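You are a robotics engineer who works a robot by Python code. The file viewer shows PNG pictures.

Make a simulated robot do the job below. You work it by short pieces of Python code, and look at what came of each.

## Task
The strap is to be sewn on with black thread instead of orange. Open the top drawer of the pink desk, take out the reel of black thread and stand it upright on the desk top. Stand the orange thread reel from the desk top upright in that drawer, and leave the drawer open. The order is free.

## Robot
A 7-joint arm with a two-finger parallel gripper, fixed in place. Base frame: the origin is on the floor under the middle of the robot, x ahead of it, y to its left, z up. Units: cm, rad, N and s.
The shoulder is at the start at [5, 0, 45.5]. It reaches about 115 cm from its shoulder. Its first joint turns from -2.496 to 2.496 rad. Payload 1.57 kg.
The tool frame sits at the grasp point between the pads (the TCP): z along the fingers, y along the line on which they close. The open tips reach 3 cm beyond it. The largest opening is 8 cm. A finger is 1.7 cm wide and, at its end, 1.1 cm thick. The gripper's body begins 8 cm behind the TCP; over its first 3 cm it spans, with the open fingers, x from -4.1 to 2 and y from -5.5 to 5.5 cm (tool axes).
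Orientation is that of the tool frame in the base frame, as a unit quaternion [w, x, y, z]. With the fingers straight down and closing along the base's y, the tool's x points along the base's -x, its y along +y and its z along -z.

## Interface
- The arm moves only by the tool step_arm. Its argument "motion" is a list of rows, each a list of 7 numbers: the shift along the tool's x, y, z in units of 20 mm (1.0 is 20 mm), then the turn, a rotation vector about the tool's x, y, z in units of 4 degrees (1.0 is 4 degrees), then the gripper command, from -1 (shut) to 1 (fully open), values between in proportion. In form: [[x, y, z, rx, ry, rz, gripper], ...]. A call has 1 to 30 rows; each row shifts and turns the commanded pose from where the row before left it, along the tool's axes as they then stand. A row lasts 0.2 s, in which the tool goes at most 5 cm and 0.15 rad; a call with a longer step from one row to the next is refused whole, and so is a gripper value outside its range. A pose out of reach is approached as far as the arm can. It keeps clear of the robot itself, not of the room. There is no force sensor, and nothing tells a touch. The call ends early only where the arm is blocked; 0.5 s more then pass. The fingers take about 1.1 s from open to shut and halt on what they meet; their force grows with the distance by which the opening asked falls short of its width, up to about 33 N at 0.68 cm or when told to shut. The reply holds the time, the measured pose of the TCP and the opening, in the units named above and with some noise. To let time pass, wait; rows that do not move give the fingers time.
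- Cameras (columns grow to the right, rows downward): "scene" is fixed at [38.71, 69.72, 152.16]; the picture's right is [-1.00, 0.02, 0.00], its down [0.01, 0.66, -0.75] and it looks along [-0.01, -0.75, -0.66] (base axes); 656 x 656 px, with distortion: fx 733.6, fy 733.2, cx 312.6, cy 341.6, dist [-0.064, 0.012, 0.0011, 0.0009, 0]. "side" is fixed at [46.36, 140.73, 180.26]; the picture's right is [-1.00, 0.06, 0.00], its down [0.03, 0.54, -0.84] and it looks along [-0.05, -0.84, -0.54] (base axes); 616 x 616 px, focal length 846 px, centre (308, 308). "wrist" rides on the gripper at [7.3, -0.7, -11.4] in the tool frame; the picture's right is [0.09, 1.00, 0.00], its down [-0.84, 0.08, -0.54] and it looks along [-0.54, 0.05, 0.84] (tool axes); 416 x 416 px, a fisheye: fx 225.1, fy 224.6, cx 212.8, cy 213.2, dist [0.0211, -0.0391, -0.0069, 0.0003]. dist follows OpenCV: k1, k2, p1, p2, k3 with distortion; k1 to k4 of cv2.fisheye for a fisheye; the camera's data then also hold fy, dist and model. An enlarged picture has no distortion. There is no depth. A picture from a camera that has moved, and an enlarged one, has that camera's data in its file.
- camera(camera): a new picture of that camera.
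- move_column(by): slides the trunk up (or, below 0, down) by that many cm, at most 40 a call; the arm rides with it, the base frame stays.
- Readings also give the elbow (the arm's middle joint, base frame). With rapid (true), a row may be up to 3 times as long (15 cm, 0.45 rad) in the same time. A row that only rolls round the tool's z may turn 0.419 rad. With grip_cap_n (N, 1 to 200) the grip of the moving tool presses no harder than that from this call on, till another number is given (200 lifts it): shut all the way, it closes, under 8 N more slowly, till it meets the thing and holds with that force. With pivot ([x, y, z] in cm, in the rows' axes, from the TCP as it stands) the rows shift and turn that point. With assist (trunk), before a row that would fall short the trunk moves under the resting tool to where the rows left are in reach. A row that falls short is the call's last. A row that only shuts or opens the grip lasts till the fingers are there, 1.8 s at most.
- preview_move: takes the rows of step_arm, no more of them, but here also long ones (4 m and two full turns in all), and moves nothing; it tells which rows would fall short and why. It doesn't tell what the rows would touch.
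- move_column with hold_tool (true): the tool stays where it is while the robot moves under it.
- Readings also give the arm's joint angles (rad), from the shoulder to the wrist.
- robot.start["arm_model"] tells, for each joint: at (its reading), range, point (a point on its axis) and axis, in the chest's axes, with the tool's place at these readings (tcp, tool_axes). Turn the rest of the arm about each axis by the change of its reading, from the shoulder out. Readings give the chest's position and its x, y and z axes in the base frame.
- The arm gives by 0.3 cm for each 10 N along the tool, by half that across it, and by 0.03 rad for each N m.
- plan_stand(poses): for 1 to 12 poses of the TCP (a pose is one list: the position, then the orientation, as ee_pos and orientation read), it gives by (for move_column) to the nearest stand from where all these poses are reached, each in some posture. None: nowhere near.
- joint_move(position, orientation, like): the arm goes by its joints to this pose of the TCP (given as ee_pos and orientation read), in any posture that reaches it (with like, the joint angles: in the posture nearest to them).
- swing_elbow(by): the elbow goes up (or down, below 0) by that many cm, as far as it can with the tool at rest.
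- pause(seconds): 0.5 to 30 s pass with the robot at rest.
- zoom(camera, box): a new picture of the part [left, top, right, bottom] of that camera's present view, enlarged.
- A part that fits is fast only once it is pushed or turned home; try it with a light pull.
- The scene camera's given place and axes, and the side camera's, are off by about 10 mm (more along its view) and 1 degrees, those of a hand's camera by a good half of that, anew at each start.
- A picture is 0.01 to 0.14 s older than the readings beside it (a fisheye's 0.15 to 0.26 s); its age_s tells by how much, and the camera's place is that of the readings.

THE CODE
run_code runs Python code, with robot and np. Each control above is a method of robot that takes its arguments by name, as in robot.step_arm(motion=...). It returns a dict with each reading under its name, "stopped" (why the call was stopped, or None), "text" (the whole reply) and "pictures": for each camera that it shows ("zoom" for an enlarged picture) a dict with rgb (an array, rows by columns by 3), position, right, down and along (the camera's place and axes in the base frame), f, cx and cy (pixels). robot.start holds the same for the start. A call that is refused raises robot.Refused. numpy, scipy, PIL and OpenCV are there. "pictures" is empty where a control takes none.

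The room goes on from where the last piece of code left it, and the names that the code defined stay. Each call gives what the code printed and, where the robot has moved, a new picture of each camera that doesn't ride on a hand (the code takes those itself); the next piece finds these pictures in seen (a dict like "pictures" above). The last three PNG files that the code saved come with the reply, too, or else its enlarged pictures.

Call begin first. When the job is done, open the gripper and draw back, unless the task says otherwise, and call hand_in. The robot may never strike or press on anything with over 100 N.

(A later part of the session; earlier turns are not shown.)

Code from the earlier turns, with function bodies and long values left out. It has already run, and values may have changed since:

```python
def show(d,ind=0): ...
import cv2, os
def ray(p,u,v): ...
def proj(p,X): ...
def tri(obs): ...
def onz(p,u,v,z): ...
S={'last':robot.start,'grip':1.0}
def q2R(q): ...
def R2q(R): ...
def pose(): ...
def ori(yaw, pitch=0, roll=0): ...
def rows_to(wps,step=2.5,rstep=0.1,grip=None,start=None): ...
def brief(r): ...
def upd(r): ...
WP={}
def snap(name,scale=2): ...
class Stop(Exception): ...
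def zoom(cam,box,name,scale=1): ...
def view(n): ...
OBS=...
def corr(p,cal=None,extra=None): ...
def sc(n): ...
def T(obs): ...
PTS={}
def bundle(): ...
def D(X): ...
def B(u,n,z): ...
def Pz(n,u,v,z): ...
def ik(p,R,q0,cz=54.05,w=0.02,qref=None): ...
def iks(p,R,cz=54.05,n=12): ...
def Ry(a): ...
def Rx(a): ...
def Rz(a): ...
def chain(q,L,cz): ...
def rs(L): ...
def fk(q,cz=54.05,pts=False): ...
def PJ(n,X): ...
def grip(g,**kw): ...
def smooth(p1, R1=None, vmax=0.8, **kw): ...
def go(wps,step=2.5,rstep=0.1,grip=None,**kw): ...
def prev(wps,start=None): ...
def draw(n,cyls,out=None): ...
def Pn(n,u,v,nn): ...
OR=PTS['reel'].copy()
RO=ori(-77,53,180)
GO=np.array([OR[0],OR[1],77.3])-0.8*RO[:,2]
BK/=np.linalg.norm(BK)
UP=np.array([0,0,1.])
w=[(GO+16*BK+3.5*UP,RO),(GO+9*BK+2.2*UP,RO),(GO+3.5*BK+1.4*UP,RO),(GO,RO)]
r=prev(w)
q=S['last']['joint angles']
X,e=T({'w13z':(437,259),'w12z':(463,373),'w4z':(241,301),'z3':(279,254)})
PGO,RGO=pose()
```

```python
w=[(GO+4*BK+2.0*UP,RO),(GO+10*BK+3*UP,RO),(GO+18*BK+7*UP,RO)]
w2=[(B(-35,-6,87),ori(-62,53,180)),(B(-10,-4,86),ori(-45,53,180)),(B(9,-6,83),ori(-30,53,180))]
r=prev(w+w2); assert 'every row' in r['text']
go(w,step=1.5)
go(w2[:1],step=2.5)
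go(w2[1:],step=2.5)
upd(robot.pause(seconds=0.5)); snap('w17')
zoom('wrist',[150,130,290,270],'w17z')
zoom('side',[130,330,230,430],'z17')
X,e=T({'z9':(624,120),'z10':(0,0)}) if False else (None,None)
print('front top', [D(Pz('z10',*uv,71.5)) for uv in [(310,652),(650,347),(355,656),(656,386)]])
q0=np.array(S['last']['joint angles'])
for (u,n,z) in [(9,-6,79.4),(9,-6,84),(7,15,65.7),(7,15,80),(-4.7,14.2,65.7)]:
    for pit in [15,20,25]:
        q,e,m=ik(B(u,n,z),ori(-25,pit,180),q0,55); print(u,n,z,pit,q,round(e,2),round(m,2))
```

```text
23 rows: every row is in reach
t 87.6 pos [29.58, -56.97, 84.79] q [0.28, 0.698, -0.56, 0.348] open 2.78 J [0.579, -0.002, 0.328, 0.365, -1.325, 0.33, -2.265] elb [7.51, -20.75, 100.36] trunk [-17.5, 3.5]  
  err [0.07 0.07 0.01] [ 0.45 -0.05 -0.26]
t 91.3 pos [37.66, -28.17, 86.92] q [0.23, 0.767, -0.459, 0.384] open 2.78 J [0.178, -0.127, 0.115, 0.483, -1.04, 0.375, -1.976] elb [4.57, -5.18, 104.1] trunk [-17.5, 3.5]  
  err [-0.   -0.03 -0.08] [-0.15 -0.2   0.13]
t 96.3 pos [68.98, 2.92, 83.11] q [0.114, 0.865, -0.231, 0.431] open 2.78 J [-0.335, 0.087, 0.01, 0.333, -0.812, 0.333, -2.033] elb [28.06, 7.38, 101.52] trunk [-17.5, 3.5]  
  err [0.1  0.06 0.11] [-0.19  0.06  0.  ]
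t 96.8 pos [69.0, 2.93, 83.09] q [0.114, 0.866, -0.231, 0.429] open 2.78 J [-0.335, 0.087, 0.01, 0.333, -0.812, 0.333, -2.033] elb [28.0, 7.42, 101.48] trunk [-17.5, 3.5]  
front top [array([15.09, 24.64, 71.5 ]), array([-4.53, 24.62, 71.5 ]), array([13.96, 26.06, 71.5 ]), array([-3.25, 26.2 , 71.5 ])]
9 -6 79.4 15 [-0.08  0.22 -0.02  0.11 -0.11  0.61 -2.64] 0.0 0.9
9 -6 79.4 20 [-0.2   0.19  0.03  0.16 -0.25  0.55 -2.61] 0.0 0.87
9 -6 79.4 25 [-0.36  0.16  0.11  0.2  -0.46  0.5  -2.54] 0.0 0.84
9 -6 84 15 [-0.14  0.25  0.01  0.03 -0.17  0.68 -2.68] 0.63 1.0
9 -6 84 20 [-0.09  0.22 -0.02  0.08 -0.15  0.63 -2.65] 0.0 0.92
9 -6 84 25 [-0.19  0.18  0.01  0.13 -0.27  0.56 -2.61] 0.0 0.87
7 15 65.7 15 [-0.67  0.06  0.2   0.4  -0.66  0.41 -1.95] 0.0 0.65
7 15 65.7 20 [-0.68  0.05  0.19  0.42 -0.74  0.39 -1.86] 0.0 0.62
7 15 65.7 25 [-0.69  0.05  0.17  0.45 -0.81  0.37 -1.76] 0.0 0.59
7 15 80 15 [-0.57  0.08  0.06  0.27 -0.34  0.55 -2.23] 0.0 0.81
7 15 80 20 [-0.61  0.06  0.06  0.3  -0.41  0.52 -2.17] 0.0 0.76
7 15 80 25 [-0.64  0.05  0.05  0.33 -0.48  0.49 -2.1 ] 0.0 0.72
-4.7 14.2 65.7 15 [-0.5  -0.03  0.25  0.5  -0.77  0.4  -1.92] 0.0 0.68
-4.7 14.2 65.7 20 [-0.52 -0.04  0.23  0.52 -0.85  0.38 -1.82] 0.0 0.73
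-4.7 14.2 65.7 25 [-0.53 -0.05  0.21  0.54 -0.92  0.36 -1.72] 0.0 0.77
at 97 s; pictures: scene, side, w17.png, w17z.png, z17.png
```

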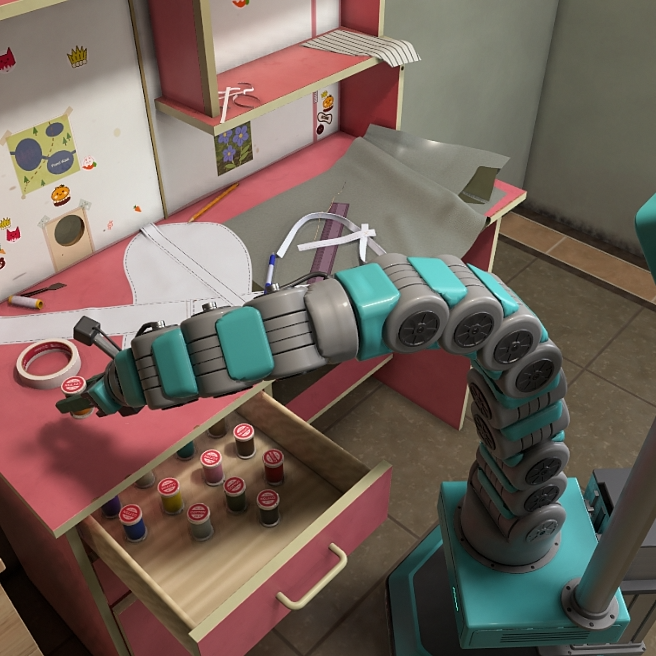

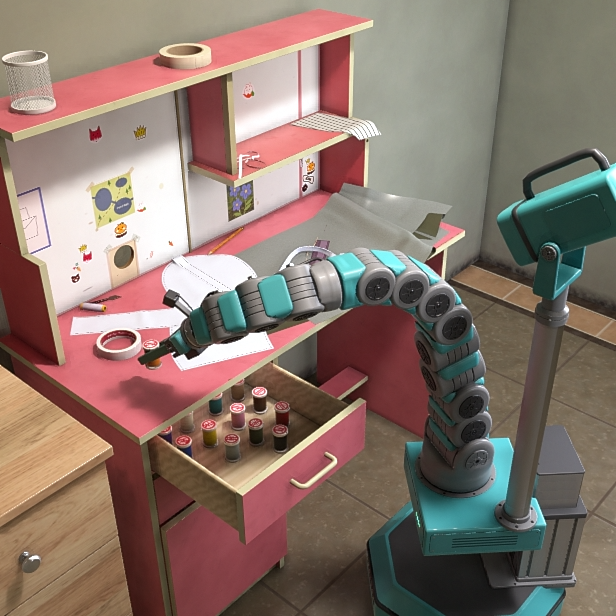

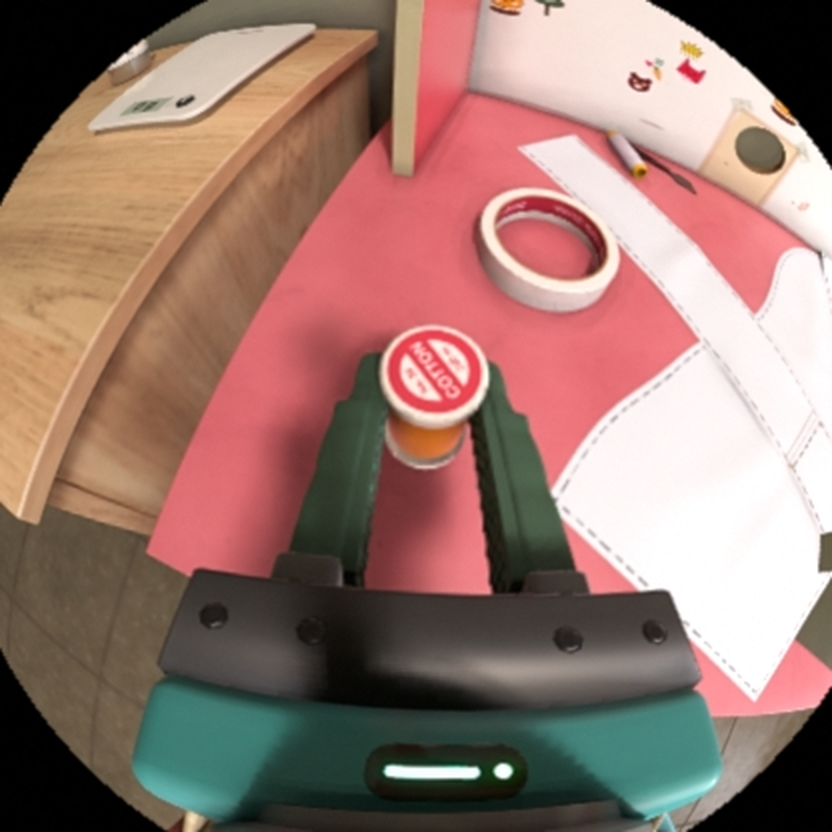

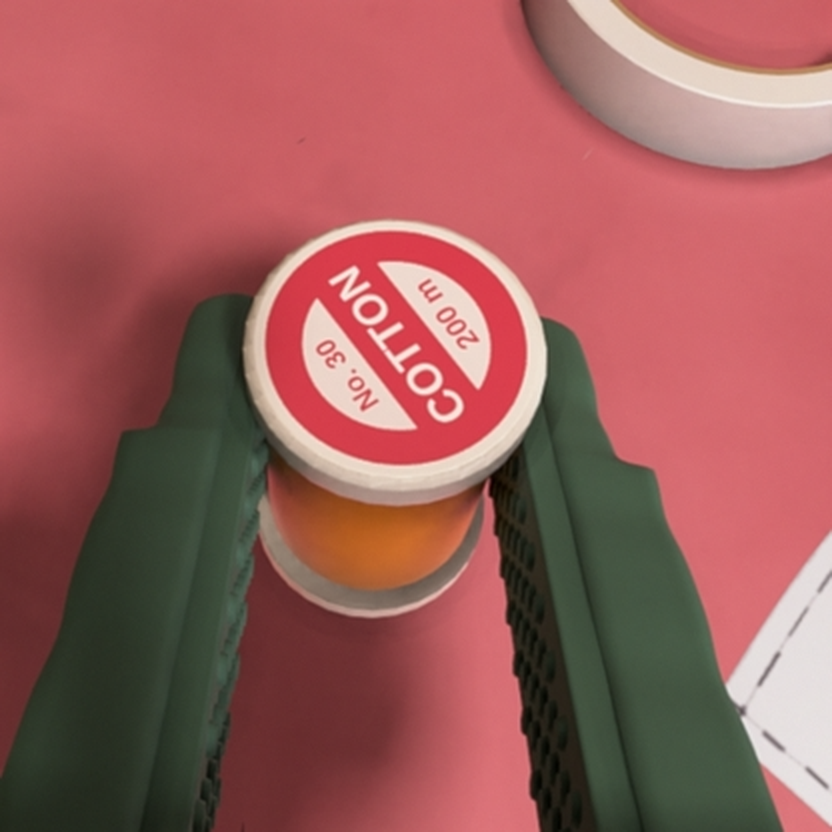

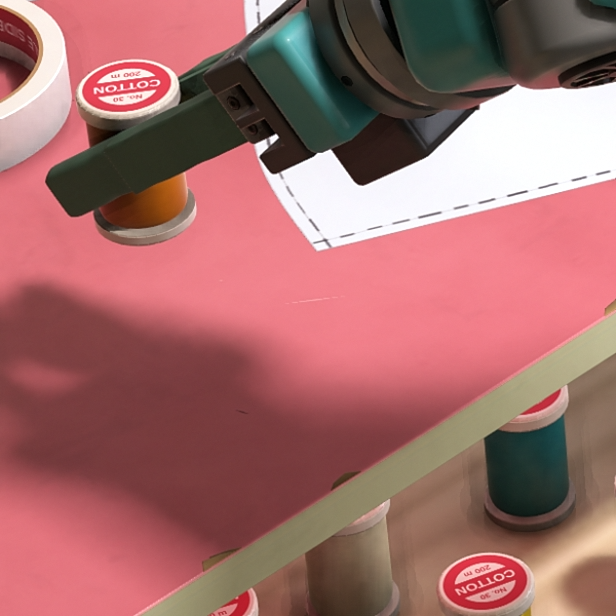

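```python
RP=ori(-30,53.4,180)
smooth(B(9,-6,78.6),RP,vmax=0.8)
go([(B(9,-6,77.72),RP)],step=0.25)
upd(robot.pause(seconds=0.5))
zoom('wrist',[150,130,290,270],'w18z')
zoom('side',[125,345,185,405],'z18')
p,R=pose()
top_t=RGO.T@(OR-PGO); print(top_t)
O2=p+R@top_t; print(D(O2))
draw('z18',[(O2,1.6),(O2-[0,0,5.1],1.6)])
```

```text
t 98.9 pos [68.89, 2.58, 78.58] q [0.115, 0.863, -0.231, 0.434] open 2.78 J [-0.281, 0.084, -0.03, 0.377, -0.817, 0.284, -1.915] elb [28.02, 8.38, 100.57] trunk [-17.5, 3.5]  
  err [ 0.01 -0.28 -0.02] [-0.14  0.04 -0.04]
t 100.1 pos [68.98, 3.08, 77.73] q [0.12, 0.861, -0.233, 0.437] open 2.77 J [-0.274, 0.087, -0.049, 0.382, -0.813, 0.278, -1.878] elb [28.56, 9.49, 99.92] trunk [-17.5, 3.5]  
  err [0.1  0.22 0.01] [ 0.4  -0.47 -0.08]
t 100.6 pos [68.97, 2.95, 77.74] q [0.119, 0.861, -0.232, 0.437] open 2.77 J [-0.274, 0.087, -0.047, 0.382, -0.813, 0.278, -1.88] elb [28.52, 9.27, 99.96] trunk [-17.5, 3.5]  
[ 1.69  0.02 -0.44]
[ 9.27 -6.62 79.37]
at 101 s; pictures: scene, side, w18z.png, z18.png, z18_d.png
```

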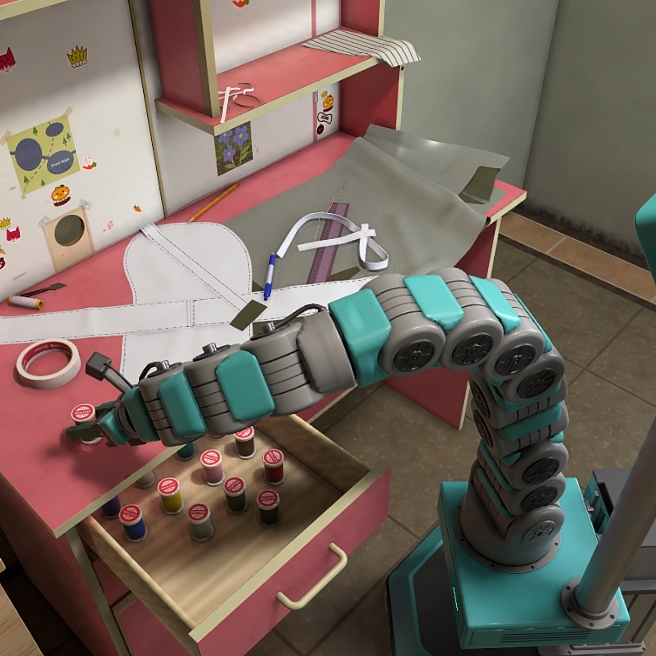

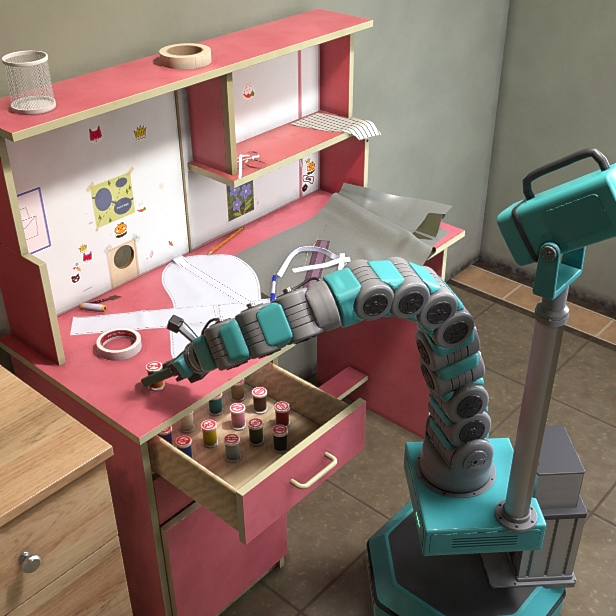

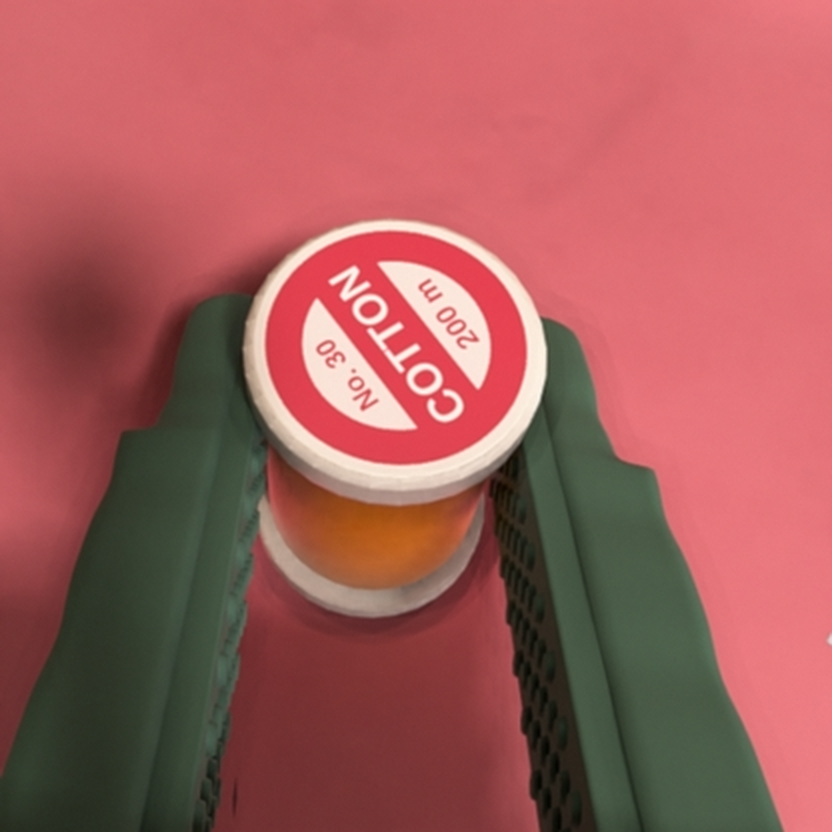

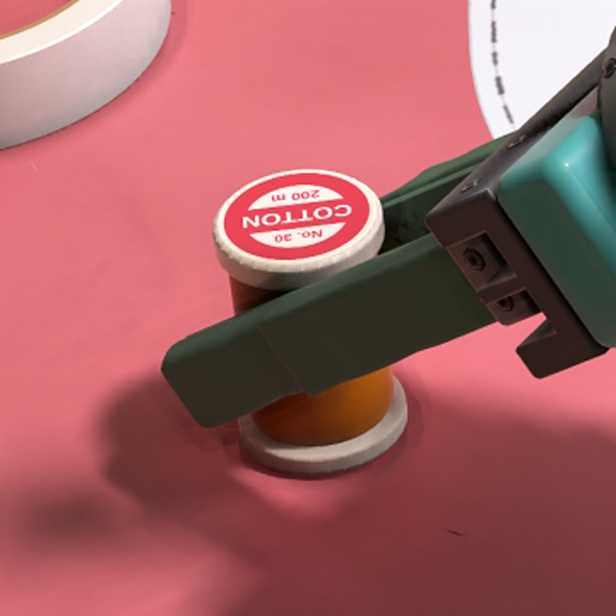

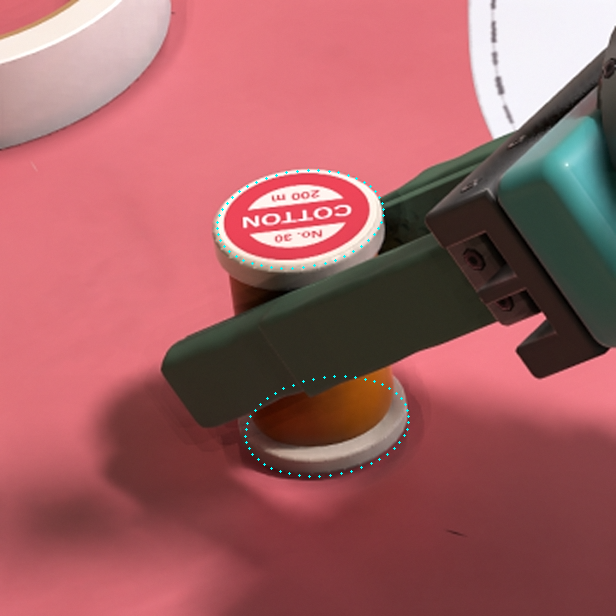

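```python
grip(0.0)
grip(0.6)
upd(robot.pause(seconds=0.5))
zoom('wrist',[150,130,290,270],'w19z')
R18=ori(-30,18,180)
G2=np.array([O2[0],O2[1],78.55])
w=[(np.array([O2[0],O2[1],80.0])-1.5*RP[:,2],ori(-30,48,180)),(G2-4*R18[:,2],R18)]
r=prev(w); assert 'every row' in r['text']
go(w,step=1.0,rstep=0.08)
upd(robot.pause(seconds=0.5))
zoom('wrist',[140,130,290,280],'w20z')
zoom('side',[115,335,195,415],'z20')
```

```text
t 101.3 pos [68.95, 2.93, 77.75] q [0.12, 0.861, -0.231, 0.436] open 3.98 J [-0.274, 0.087, -0.047, 0.382, -0.813, 0.278, -1.881] elb [28.52, 9.27, 99.96] trunk [-17.5, 3.5]  
t 102.1 pos [68.95, 2.97, 77.69] q [0.12, 0.862, -0.231, 0.436] open 6.37 J [-0.274, 0.087, -0.049, 0.382, -0.813, 0.278, -1.88] elb [28.38, 9.05, 99.71] trunk [-17.5, 3.5]  
t 102.6 pos [68.87, 3.1, 77.61] q [0.12, 0.862, -0.231, 0.436] open 6.37 J [-0.274, 0.087, -0.049, 0.382, -0.813, 0.278, -1.88] elb [28.38, 9.05, 99.71] trunk [-17.5, 3.5]  
8 rows: every row is in reach
t 105.4 pos [68.35, 3.04, 82.47] q [0.04, 0.954, -0.255, 0.151] open 6.37 J [-0.508, 0.246, 0.166, 0.014, -0.517, 0.674, -2.665] elb [39.44, 7.2, 97.97] trunk [-17.5, 3.5]  
  err [-0.09 -0.19  0.12] [-0.06  0.02  0.06]
t 105.9 pos [68.4, 3.02, 82.49] q [0.04, 0.954, -0.256, 0.151] open 6.37 J [-0.508, 0.248, 0.164, 0.01, -0.515, 0.675, -2.667] elb [39.49, 7.15, 97.73] trunk [-17.5, 3.5]
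at 106 s; pictures: scene, side, w19z.png, w20z.png, z20.png
```

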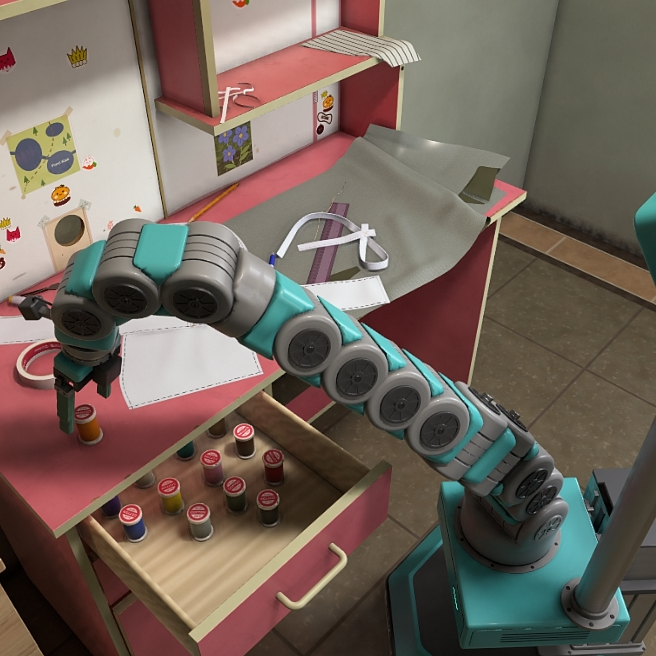

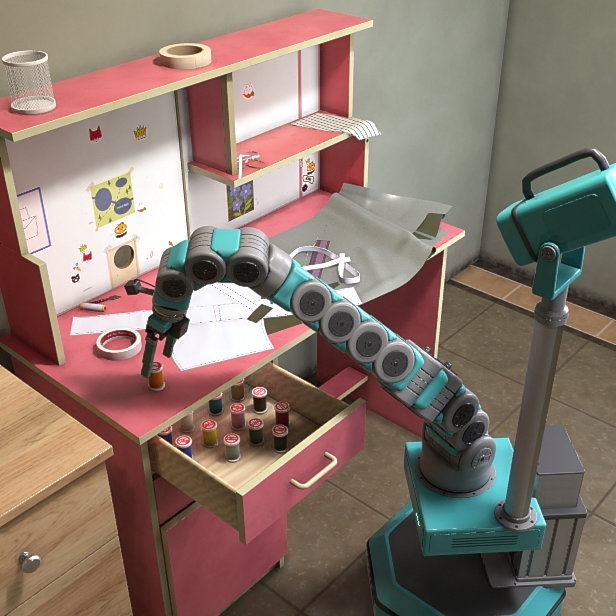

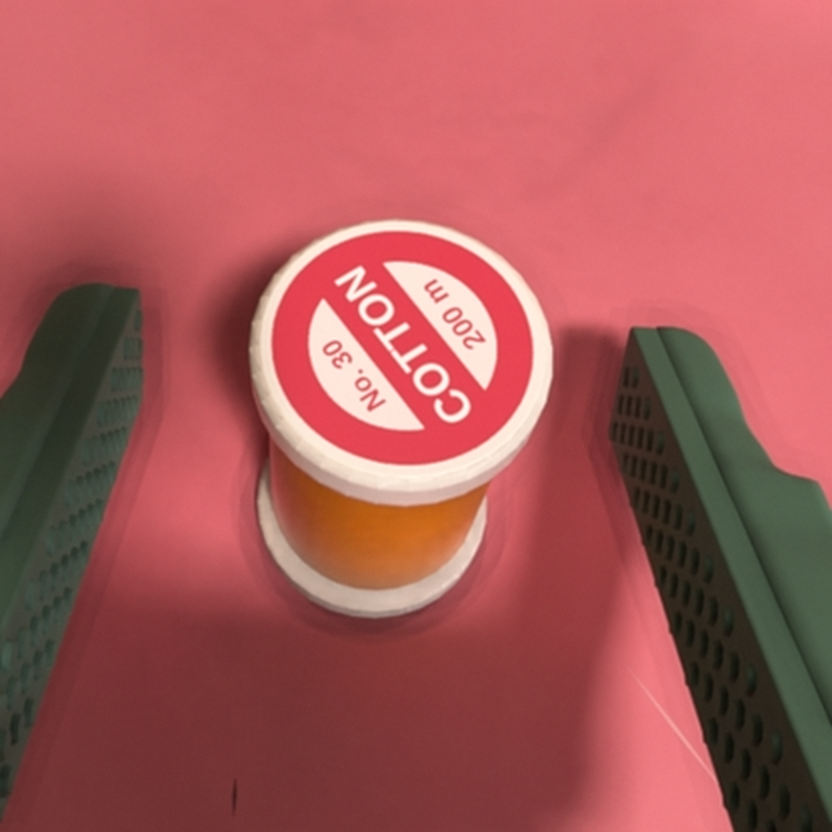

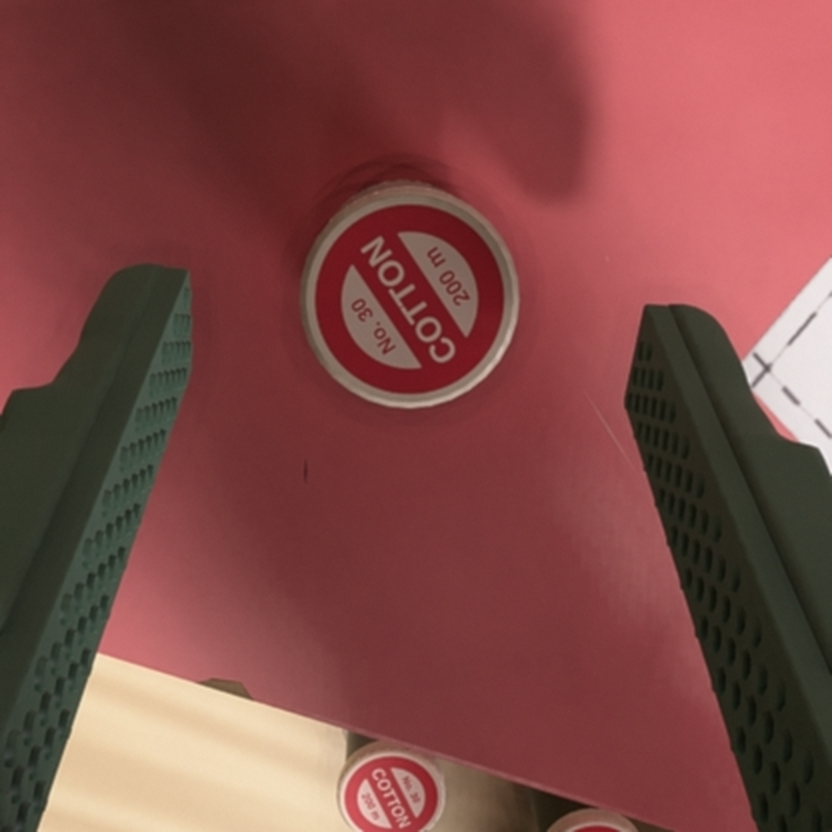

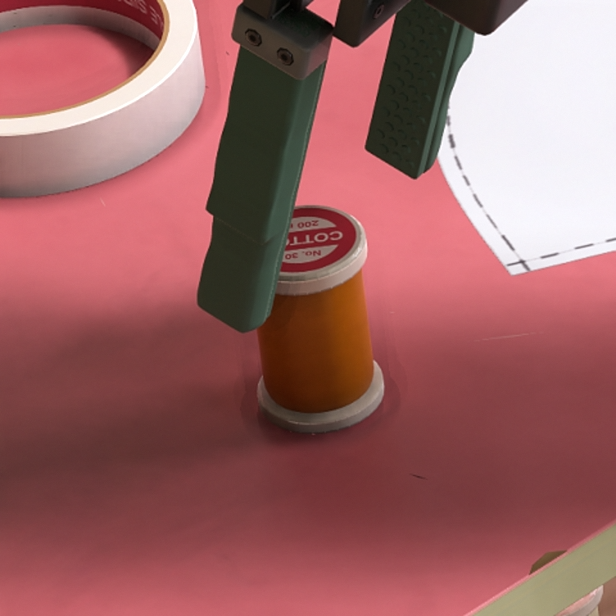

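```python
BOXES={'drawer':([-17.6,-1,58.5],[17.6,26.3,71.6]),'desk':([-90,-45,72],[21.5,2.8,74.4])}
def clear(q=None,cz=None):
    q=S['last']['joint angles'] if q is None else q; cz=S['last']['chest position'][2] if cz is None else cz
    P=np.array([D(x) for x in fk(q,cz,True)[2]]); out={}
    pts=np.concatenate([P[i]+(P[i+1]-P[i])*np.linspace(0,1,5)[:,None] for i in range(len(P)-1)])
    for k,(lo,hi) in BOXES.items():
        d=np.linalg.norm(np.maximum(0,np.maximum(np.array(lo)-pts,pts-np.array(hi))),axis=1); out[k]=(round(float(d.min()),1),pts[d.argmin()].round(1))
    return out
print(clear())
X=Pz('w20z',410,299,79.35); print(D(X),D(O2))
q=np.array(S['last']['joint angles'])
for P_,R_ in [(G2,R18),(B(7,0,83),R18),(B(5.5,15.3,80),R18),(B(5.5,15.3,72),R18),(B(5.5,15.3,65),R18)]:
    for a in range(1):
        q,e,m=ik(P_,R_,q,54.05,qref=q); print(D(P_),q,round(e,2),clear(q,54.05))
```

```text
{'drawer': (10.2, array([-23.1,  30.7,  79. ])), 'desk': (25.5, array([-15.4,  23.7,  89. ]))}
[ 9.45 -6.91 79.35] [ 9.27 -6.62 79.37]
[ 9.27 -6.62 78.55] [-0.61  0.22  0.23  0.07 -0.61  0.61 -2.61] 0.0 {'drawer': (12.1, array([-24.4,  31.8,  80. ])), 'desk': (24.6, array([ 7.5, -0.2, 99. ]))}
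[ 7. -0. 83.] [-0.68  0.16  0.21  0.12 -0.67  0.63 -2.48] 0.0 {'drawer': (16.4, array([-29.5,  34.8,  79. ])), 'desk': (29.3, array([  5.3,   6.4, 103.5]))}
[ 5.5 15.3 80. ] [-0.79  0.05  0.16  0.28 -0.62  0.57 -2.03] 0.0 {'drawer': (21.6, array([-35.8,  36.6,  76.8])), 'desk': (32.2, array([  3.8,  21.7, 100.5]))}
[ 5.5 15.3 72. ] [-0.74  0.04  0.19  0.36 -0.68  0.48 -1.9 ] 0.0 {'drawer': (20.9, array([ 3.8, 21.7, 92.5])), 'desk': (26.2, array([ 3.8, 21.7, 92.5]))}
[ 5.5 15.3 65. ] [-0.69  0.05  0.21  0.42 -0.74  0.41 -1.79] 0.0 {'drawer': (13.9, array([ 3.8, 21.7, 85.5])), 'desk': (21.9, array([ 3.8, 21.7, 85.5]))}
at 106 s; pictures: none, as the robot has not moved
```

```python
upd(robot.move_column(by=3.0,hold_tool=True)); print(clear())
r=upd(robot.swing_elbow(by=3)); print(r['text']); print(clear())
upd(robot.pause(seconds=0.5))
zoom('wrist',[140,130,290,280],'w21z')
```

```text
t 107.0 pos [68.37, 3.0, 82.47] q [0.041, 0.954, -0.256, 0.15] open 6.37 J [-0.492, 0.211, 0.171, 0.089, -0.511, 0.614, -2.576] elb [38.17, 5.33, 101.3] trunk [-20.5, 0.5]  
{'drawer': (14.3, array([-27.1,  32.5,  80.3])), 'desk': (28.4, array([-20.2,  25.7,  91.2]))}
t 107.8 pos [68.38, 3.0, 82.52] q [0.04, 0.954, -0.255, 0.151] open 6.37 J [-0.435, 0.209, 0.145, 0.098, -0.463, 0.607, -2.564] elb [38.15, 5.56, 101.86] trunk [-20.5, 0.5]  
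time: 107.8
ee_pos: [68.38, 3.0, 82.52]
orientation: [0.04, 0.954, -0.255, 0.151]
opening: 6.37
joint angles: [-0.435, 0.209, 0.145, 0.098, -0.463, 0.607, -2.564]
elbow: [38.15, 5.56, 101.86]
out of reach, approached as far as the arm can: row 1
trunk travel left (down, up): [-20.5, 0.5]
chest position: [0.17, 0.06, 56.88]
chest axes: [[1.0, 0.0001, -0.0022], [-0.0001, 1.0, -0.0014], [0.0022, 0.0014, 1.0]]
{'drawer': (14.4, array([-27.4,  32.1,  80.5])), 'desk': (28.4, array([-21.5,  26.3,  90.3]))}
t 108.3 pos [68.38, 3.0, 82.51] q [0.04, 0.954, -0.255, 0.151] open 6.37 J [-0.435, 0.209, 0.145, 0.098, -0.463, 0.607, -2.564] elb [38.15, 5.56, 101.86] trunk [-20.5, 0.5]
at 108 s; pictures: scene, side, w21z.png
```

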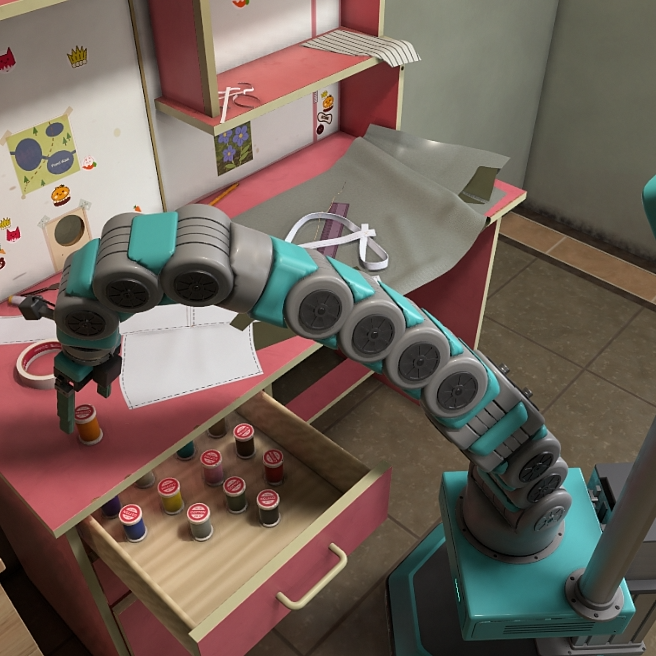

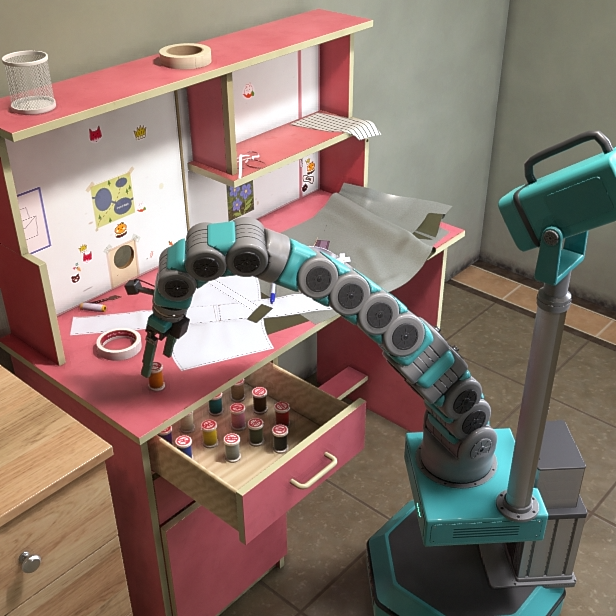

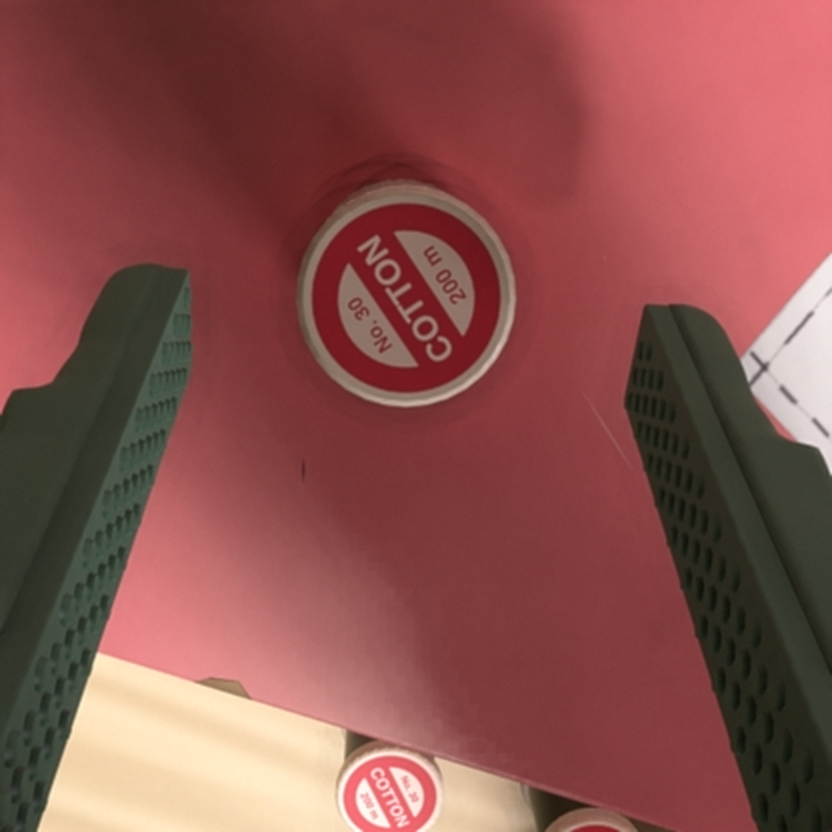

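```python
X=Pz('w21z',406,298,79.35); print(D(X))
G2=np.array([X[0],X[1],78.5])
go([(G2-1.5*R18[:,2],R18)],step=0.8)
go([(G2,R18)],step=0.5)
upd(robot.pause(seconds=0.5)); print(clear())
zoom('wrist',[140,140,290,290],'w22z')
zoom('side',[115,335,195,415],'z22')
print(PJ('w22z',X))
```

```text
[ 9.47 -6.91 79.35]
t 109.4 pos [69.52, 2.95, 79.84] q [0.041, 0.954, -0.255, 0.15] open 6.37 J [-0.429, 0.211, 0.154, 0.119, -0.461, 0.581, -2.545] elb [38.76, 5.1, 100.81] trunk [-20.5, 0.5]  
  err [ 0.06  0.17 -0.09] [0.08 0.1  0.08]
t 110.4 pos [69.95, 2.55, 78.6] q [0.041, 0.954, -0.256, 0.151] open 6.37 J [-0.421, 0.208, 0.159, 0.134, -0.464, 0.562, -2.536] elb [39.08, 4.44, 100.39] trunk [-20.5, 0.5]  
  err [0.09 0.   0.1 ] [ 0.07 -0.   -0.03]
t 110.9 pos [69.93, 2.55, 78.61] q [0.041, 0.954, -0.256, 0.151] open 6.37 J [-0.421, 0.208, 0.159, 0.134, -0.464, 0.562, -2.536] elb [39.08, 4.44, 100.39] trunk [-20.5, 0.5]  
{'drawer': (14.5, array([-27.6,  31.9,  80.5])), 'desk': (24.7, array([ 7.7, -0.7, 99.1]))}
[421.34 409.84]
at 111 s; pictures: scene, side, w22z.png, z22.png
```

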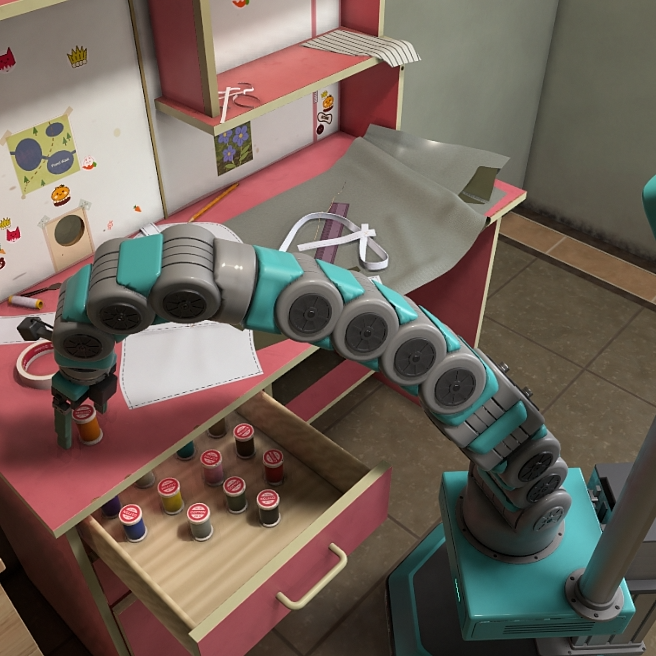

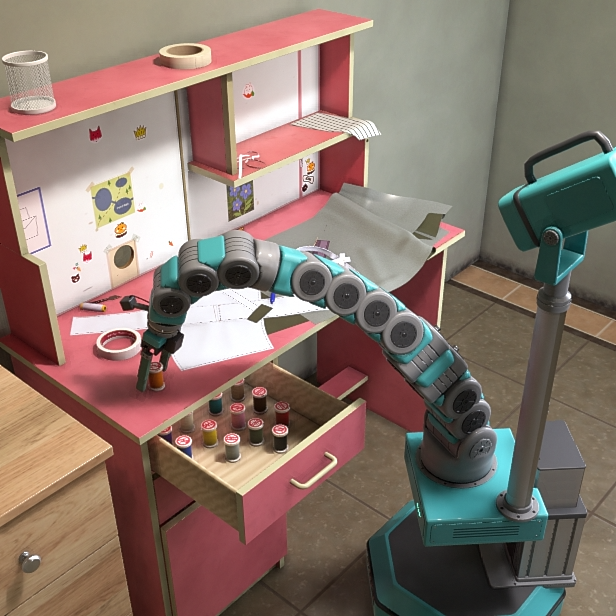

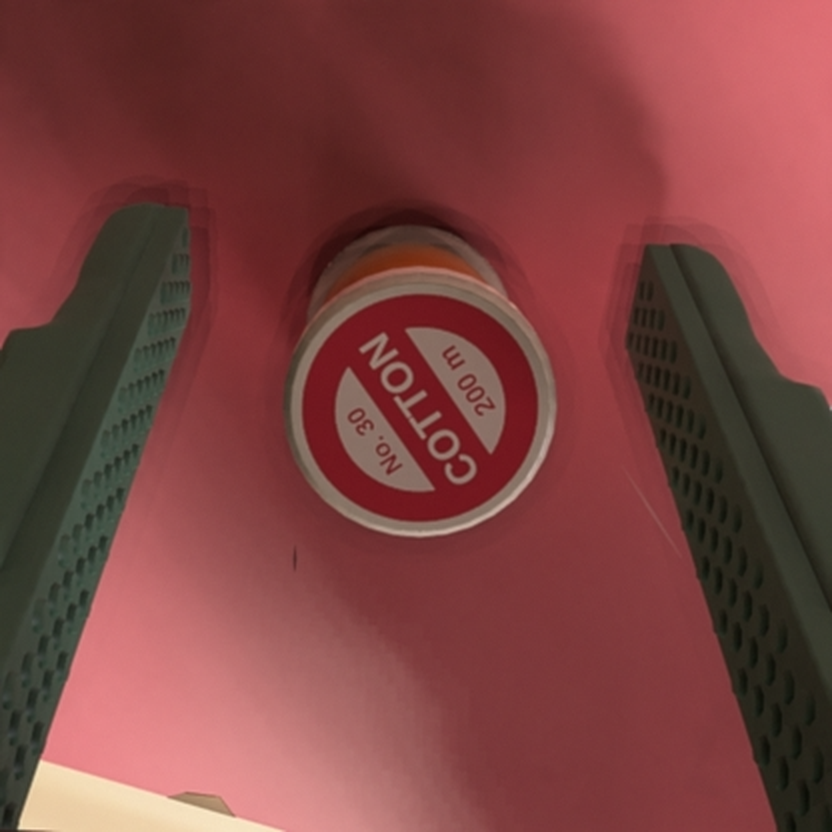

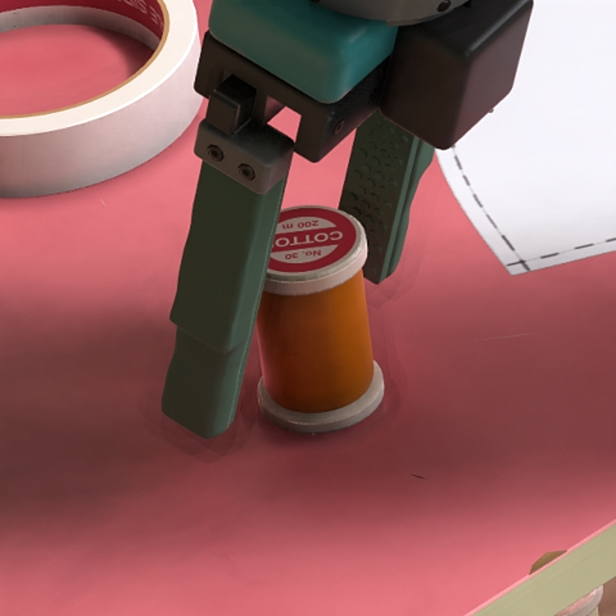

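```python
grip(-1,grip_cap_n=15)
upd(robot.pause(seconds=0.6))
PG2,RG2=pose(); O2=X.copy()
zoom('wrist',[140,140,290,290],'w23z')
smooth(G2+2.5*UP,R18,vmax=0.6)
w=[(B(8,0,82),R18),(B(5.5,15.2,80),R18),(B(5.5,15.2,73),R18)]
r=prev(w+[(B(5.5,15.2,65),R18)]); assert 'every row' in r['text']
go(w,step=1.5)
upd(robot.pause(seconds=0.5)); print(clear())
snap('w24')
zoom('wrist',[140,140,290,290],'w24z')
zoom('side',[190,360,320,490],'z24')
```

```text
t 113.2 pos [69.79, 2.63, 78.59] q [0.041, 0.953, -0.258, 0.15] open 3.18 J [-0.421, 0.208, 0.157, 0.134, -0.464, 0.562, -2.527] elb [39.05, 4.5, 100.32] trunk [-20.5, 0.5]  
t 113.8 pos [69.79, 2.63, 78.59] q [0.041, 0.953, -0.258, 0.15] open 3.18 J [-0.421, 0.208, 0.157, 0.134, -0.464, 0.564, -2.527] elb [39.05, 4.5, 100.32] trunk [-20.5, 0.5]  
t 115.4 pos [69.91, 2.31, 80.96] q [0.039, 0.954, -0.254, 0.154] open 3.18 J [-0.417, 0.22, 0.148, 0.099, -0.45, 0.593, -2.578] elb [39.31, 4.74, 100.66] trunk [-20.5, 0.5]  
  err [ 0.05 -0.24 -0.04] [-0.28 -0.28  0.14]
17 rows: every row is in reach
t 120.0 pos [51.43, 15.57, 73.2] q [0.04, 0.953, -0.259, 0.15] open 3.18 J [-0.508, 0.052, 0.023, 0.386, -0.321, 0.428, -2.047] elb [23.71, 8.94, 105.11] trunk [-20.5, 0.5]  
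  err [-0.03  0.13  0.2 ] [ 0.04  0.13 -0.4 ]
t 120.5 pos [51.46, 15.54, 73.2] q [0.04, 0.953, -0.259, 0.15] open 3.18 J [-0.508, 0.052, 0.023, 0.386, -0.321, 0.428, -2.047] elb [23.71, 8.94, 105.11] trunk [-20.5, 0.5]  
{'drawer': (21.9, array([-36.7,  36.5,  74.6])), 'desk': (26.9, array([ 3.6, 21.5, 93.7]))}
at 120 s; pictures: scene, side, w24.png, w24z.png, z24.png
```

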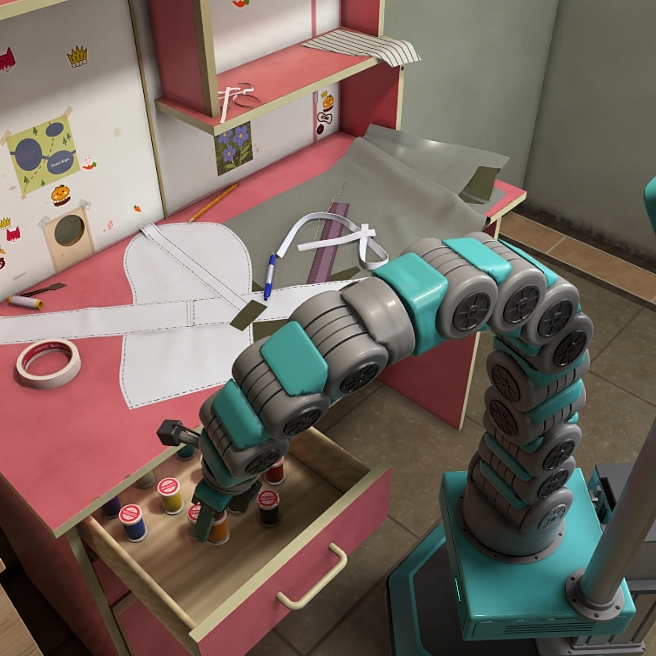

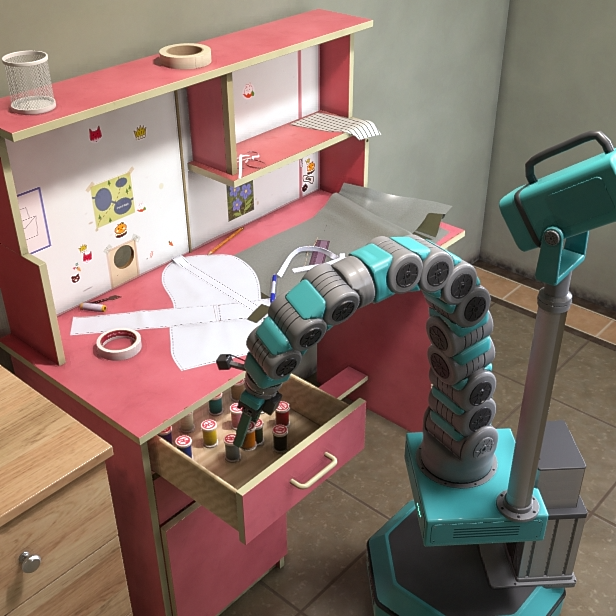

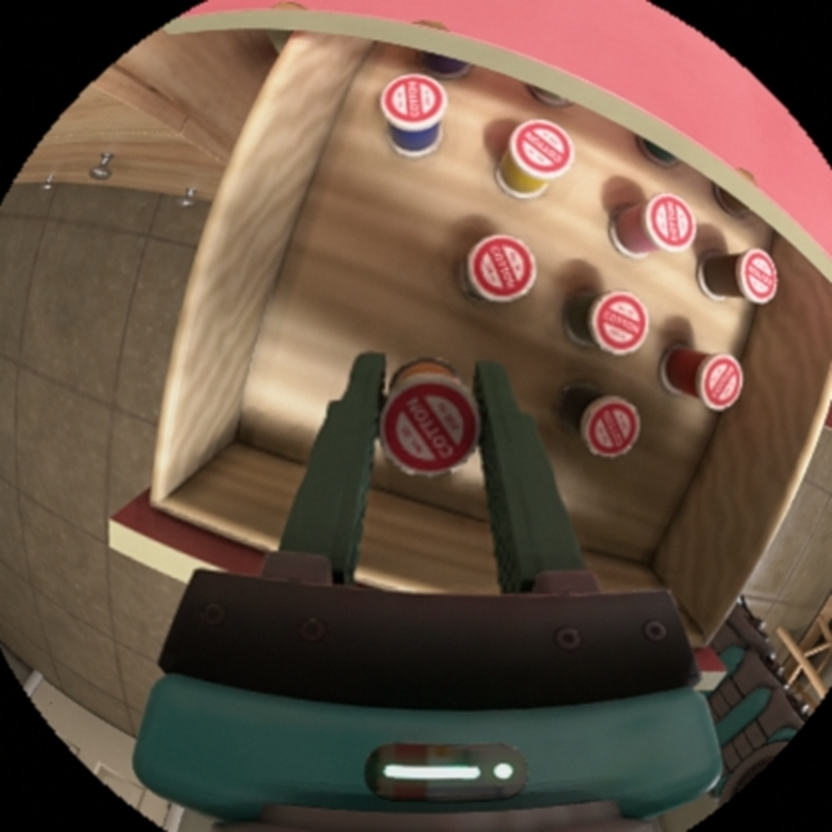

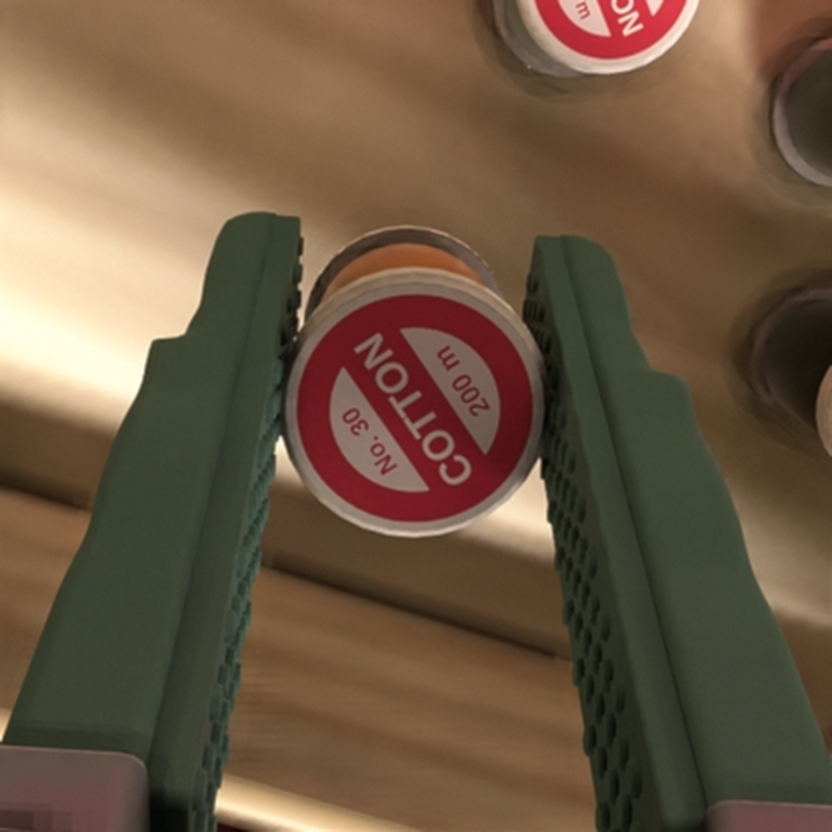

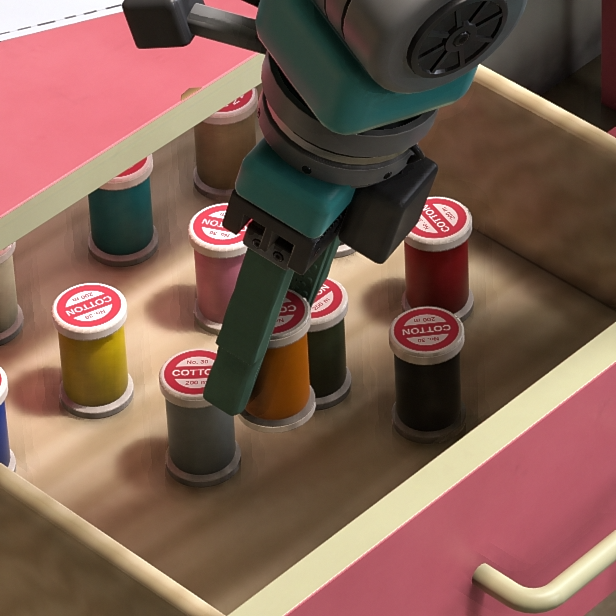

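```python
WP['w24']['cam']='wrist'
for k,uv in {'grey':(501,268),'green':(620,322),'black':(611,427),'red':(721,381),'yellow':(541,148),'pink':(672,221)}.items():
    o=dict(OBS[k]); o['w24']=uv; X,e=T(o); print(k,D(X),e, D(Pz('w24',*uv,65.75)))
print('floor',D(Pz('w24',238,438,60.65)),D(Pz('w24',653,564,60.65)))
print('wall top',T({'w24':(157,503),'w10':(712,284)})[0], D(T({'w24':(157,503),'w10':(712,284)})[0]))
print('panel top',D(T({'w24':(110,521),'w10':(751,288)})[0]))
# label size as a depth check
def label(n,seed):
    p=view(n); im=p['rgb'].astype(int); c=corr(p)
    m=((im[...,0]>2.0*im[...,1])&(im[...,0]>70)&(im[...,2]>0.9*im[...,1])).astype(np.uint8)
    cs,_=cv2.findContours(m,cv2.RETR_EXTERNAL,cv2.CHAIN_APPROX_NONE)
    s=(seed[0]/2,seed[1]/2); cs=[k for k in cs if cv2.pointPolygonTest(k,s,False)>=0]
    k=cs[0][:,0,:]+0.5
    z0=c['position'][2]-10
    P=np.array([onz(c,u,v,z0)[:2] for u,v in k]); A=np.c_[2*P,np.ones(len(P))]; sol=np.linalg.lstsq(A,(P**2).sum(1),rcond=None)[0]
    rad=np.sqrt(sol[2]+sol[:2]@sol[:2]); rms=np.std(np.linalg.norm(P-sol[:2],axis=1))
    rad+=0.5*10/p['f']
    return c['position'],sol[:2],rad,rms
for n,sd in [('w22z',(420,408)),('w21z',(406,298)),('w14z',(390,354)),('w19z',(402,348))]:
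    pos,c,rad,rms=label(n,sd); print(n,'label radius',rad*(pos[2]-79.35)/10,rms)
zoom('wrist',[215,100,285,170],'w24g')
zoom('wrist',[270,178,340,248],'w24b')
```

```text
grey [ 3.86  8.98 65.89] [0.13, 0.06, 0.13, 0.12, 0.33] [ 4.13  9.12 65.75]
green [-2.74  9.12 65.84] [0.12, 0.06, 0.14, 0.08, 0.33] [-2.43  9.23 65.75]
black [-4.61 14.3  65.7 ] [0.19, 0.1, 0.12, 0.11, 0.37] [-4.17 14.36 65.75]
red [-10.3    9.42  65.76] [0.17, 0.12, 0.08, 0.08, 0.37] [-9.86  9.55 65.75]
yellow [ 4.    2.36 65.89] [0.14, 0.11, 0.1, 0.14, 0.38] [ 4.29  2.57 65.75]
pink [-3.68  2.82 65.88] [0.12, 0.08, 0.13, 0.06, 0.26] [-3.46  2.9  65.75]
floor [15.4  23.41 60.65] [-15.62  23.32  60.65]
wall top [52.61 29.22 69.74] [16.02 24.17 69.74]
panel top [17.55 24.91 71.63]
w22z label radius 4.611620148617914 0.9054559372493708
w21z label radius 5.814610748096596 0.9046247438664287
w14z label radius 1.385004020146872 0.005324987698559913
w19z label radius 4.714333413036226 0.7518893032852804
at 120 s; pictures: w24g.png, w24b.png
```

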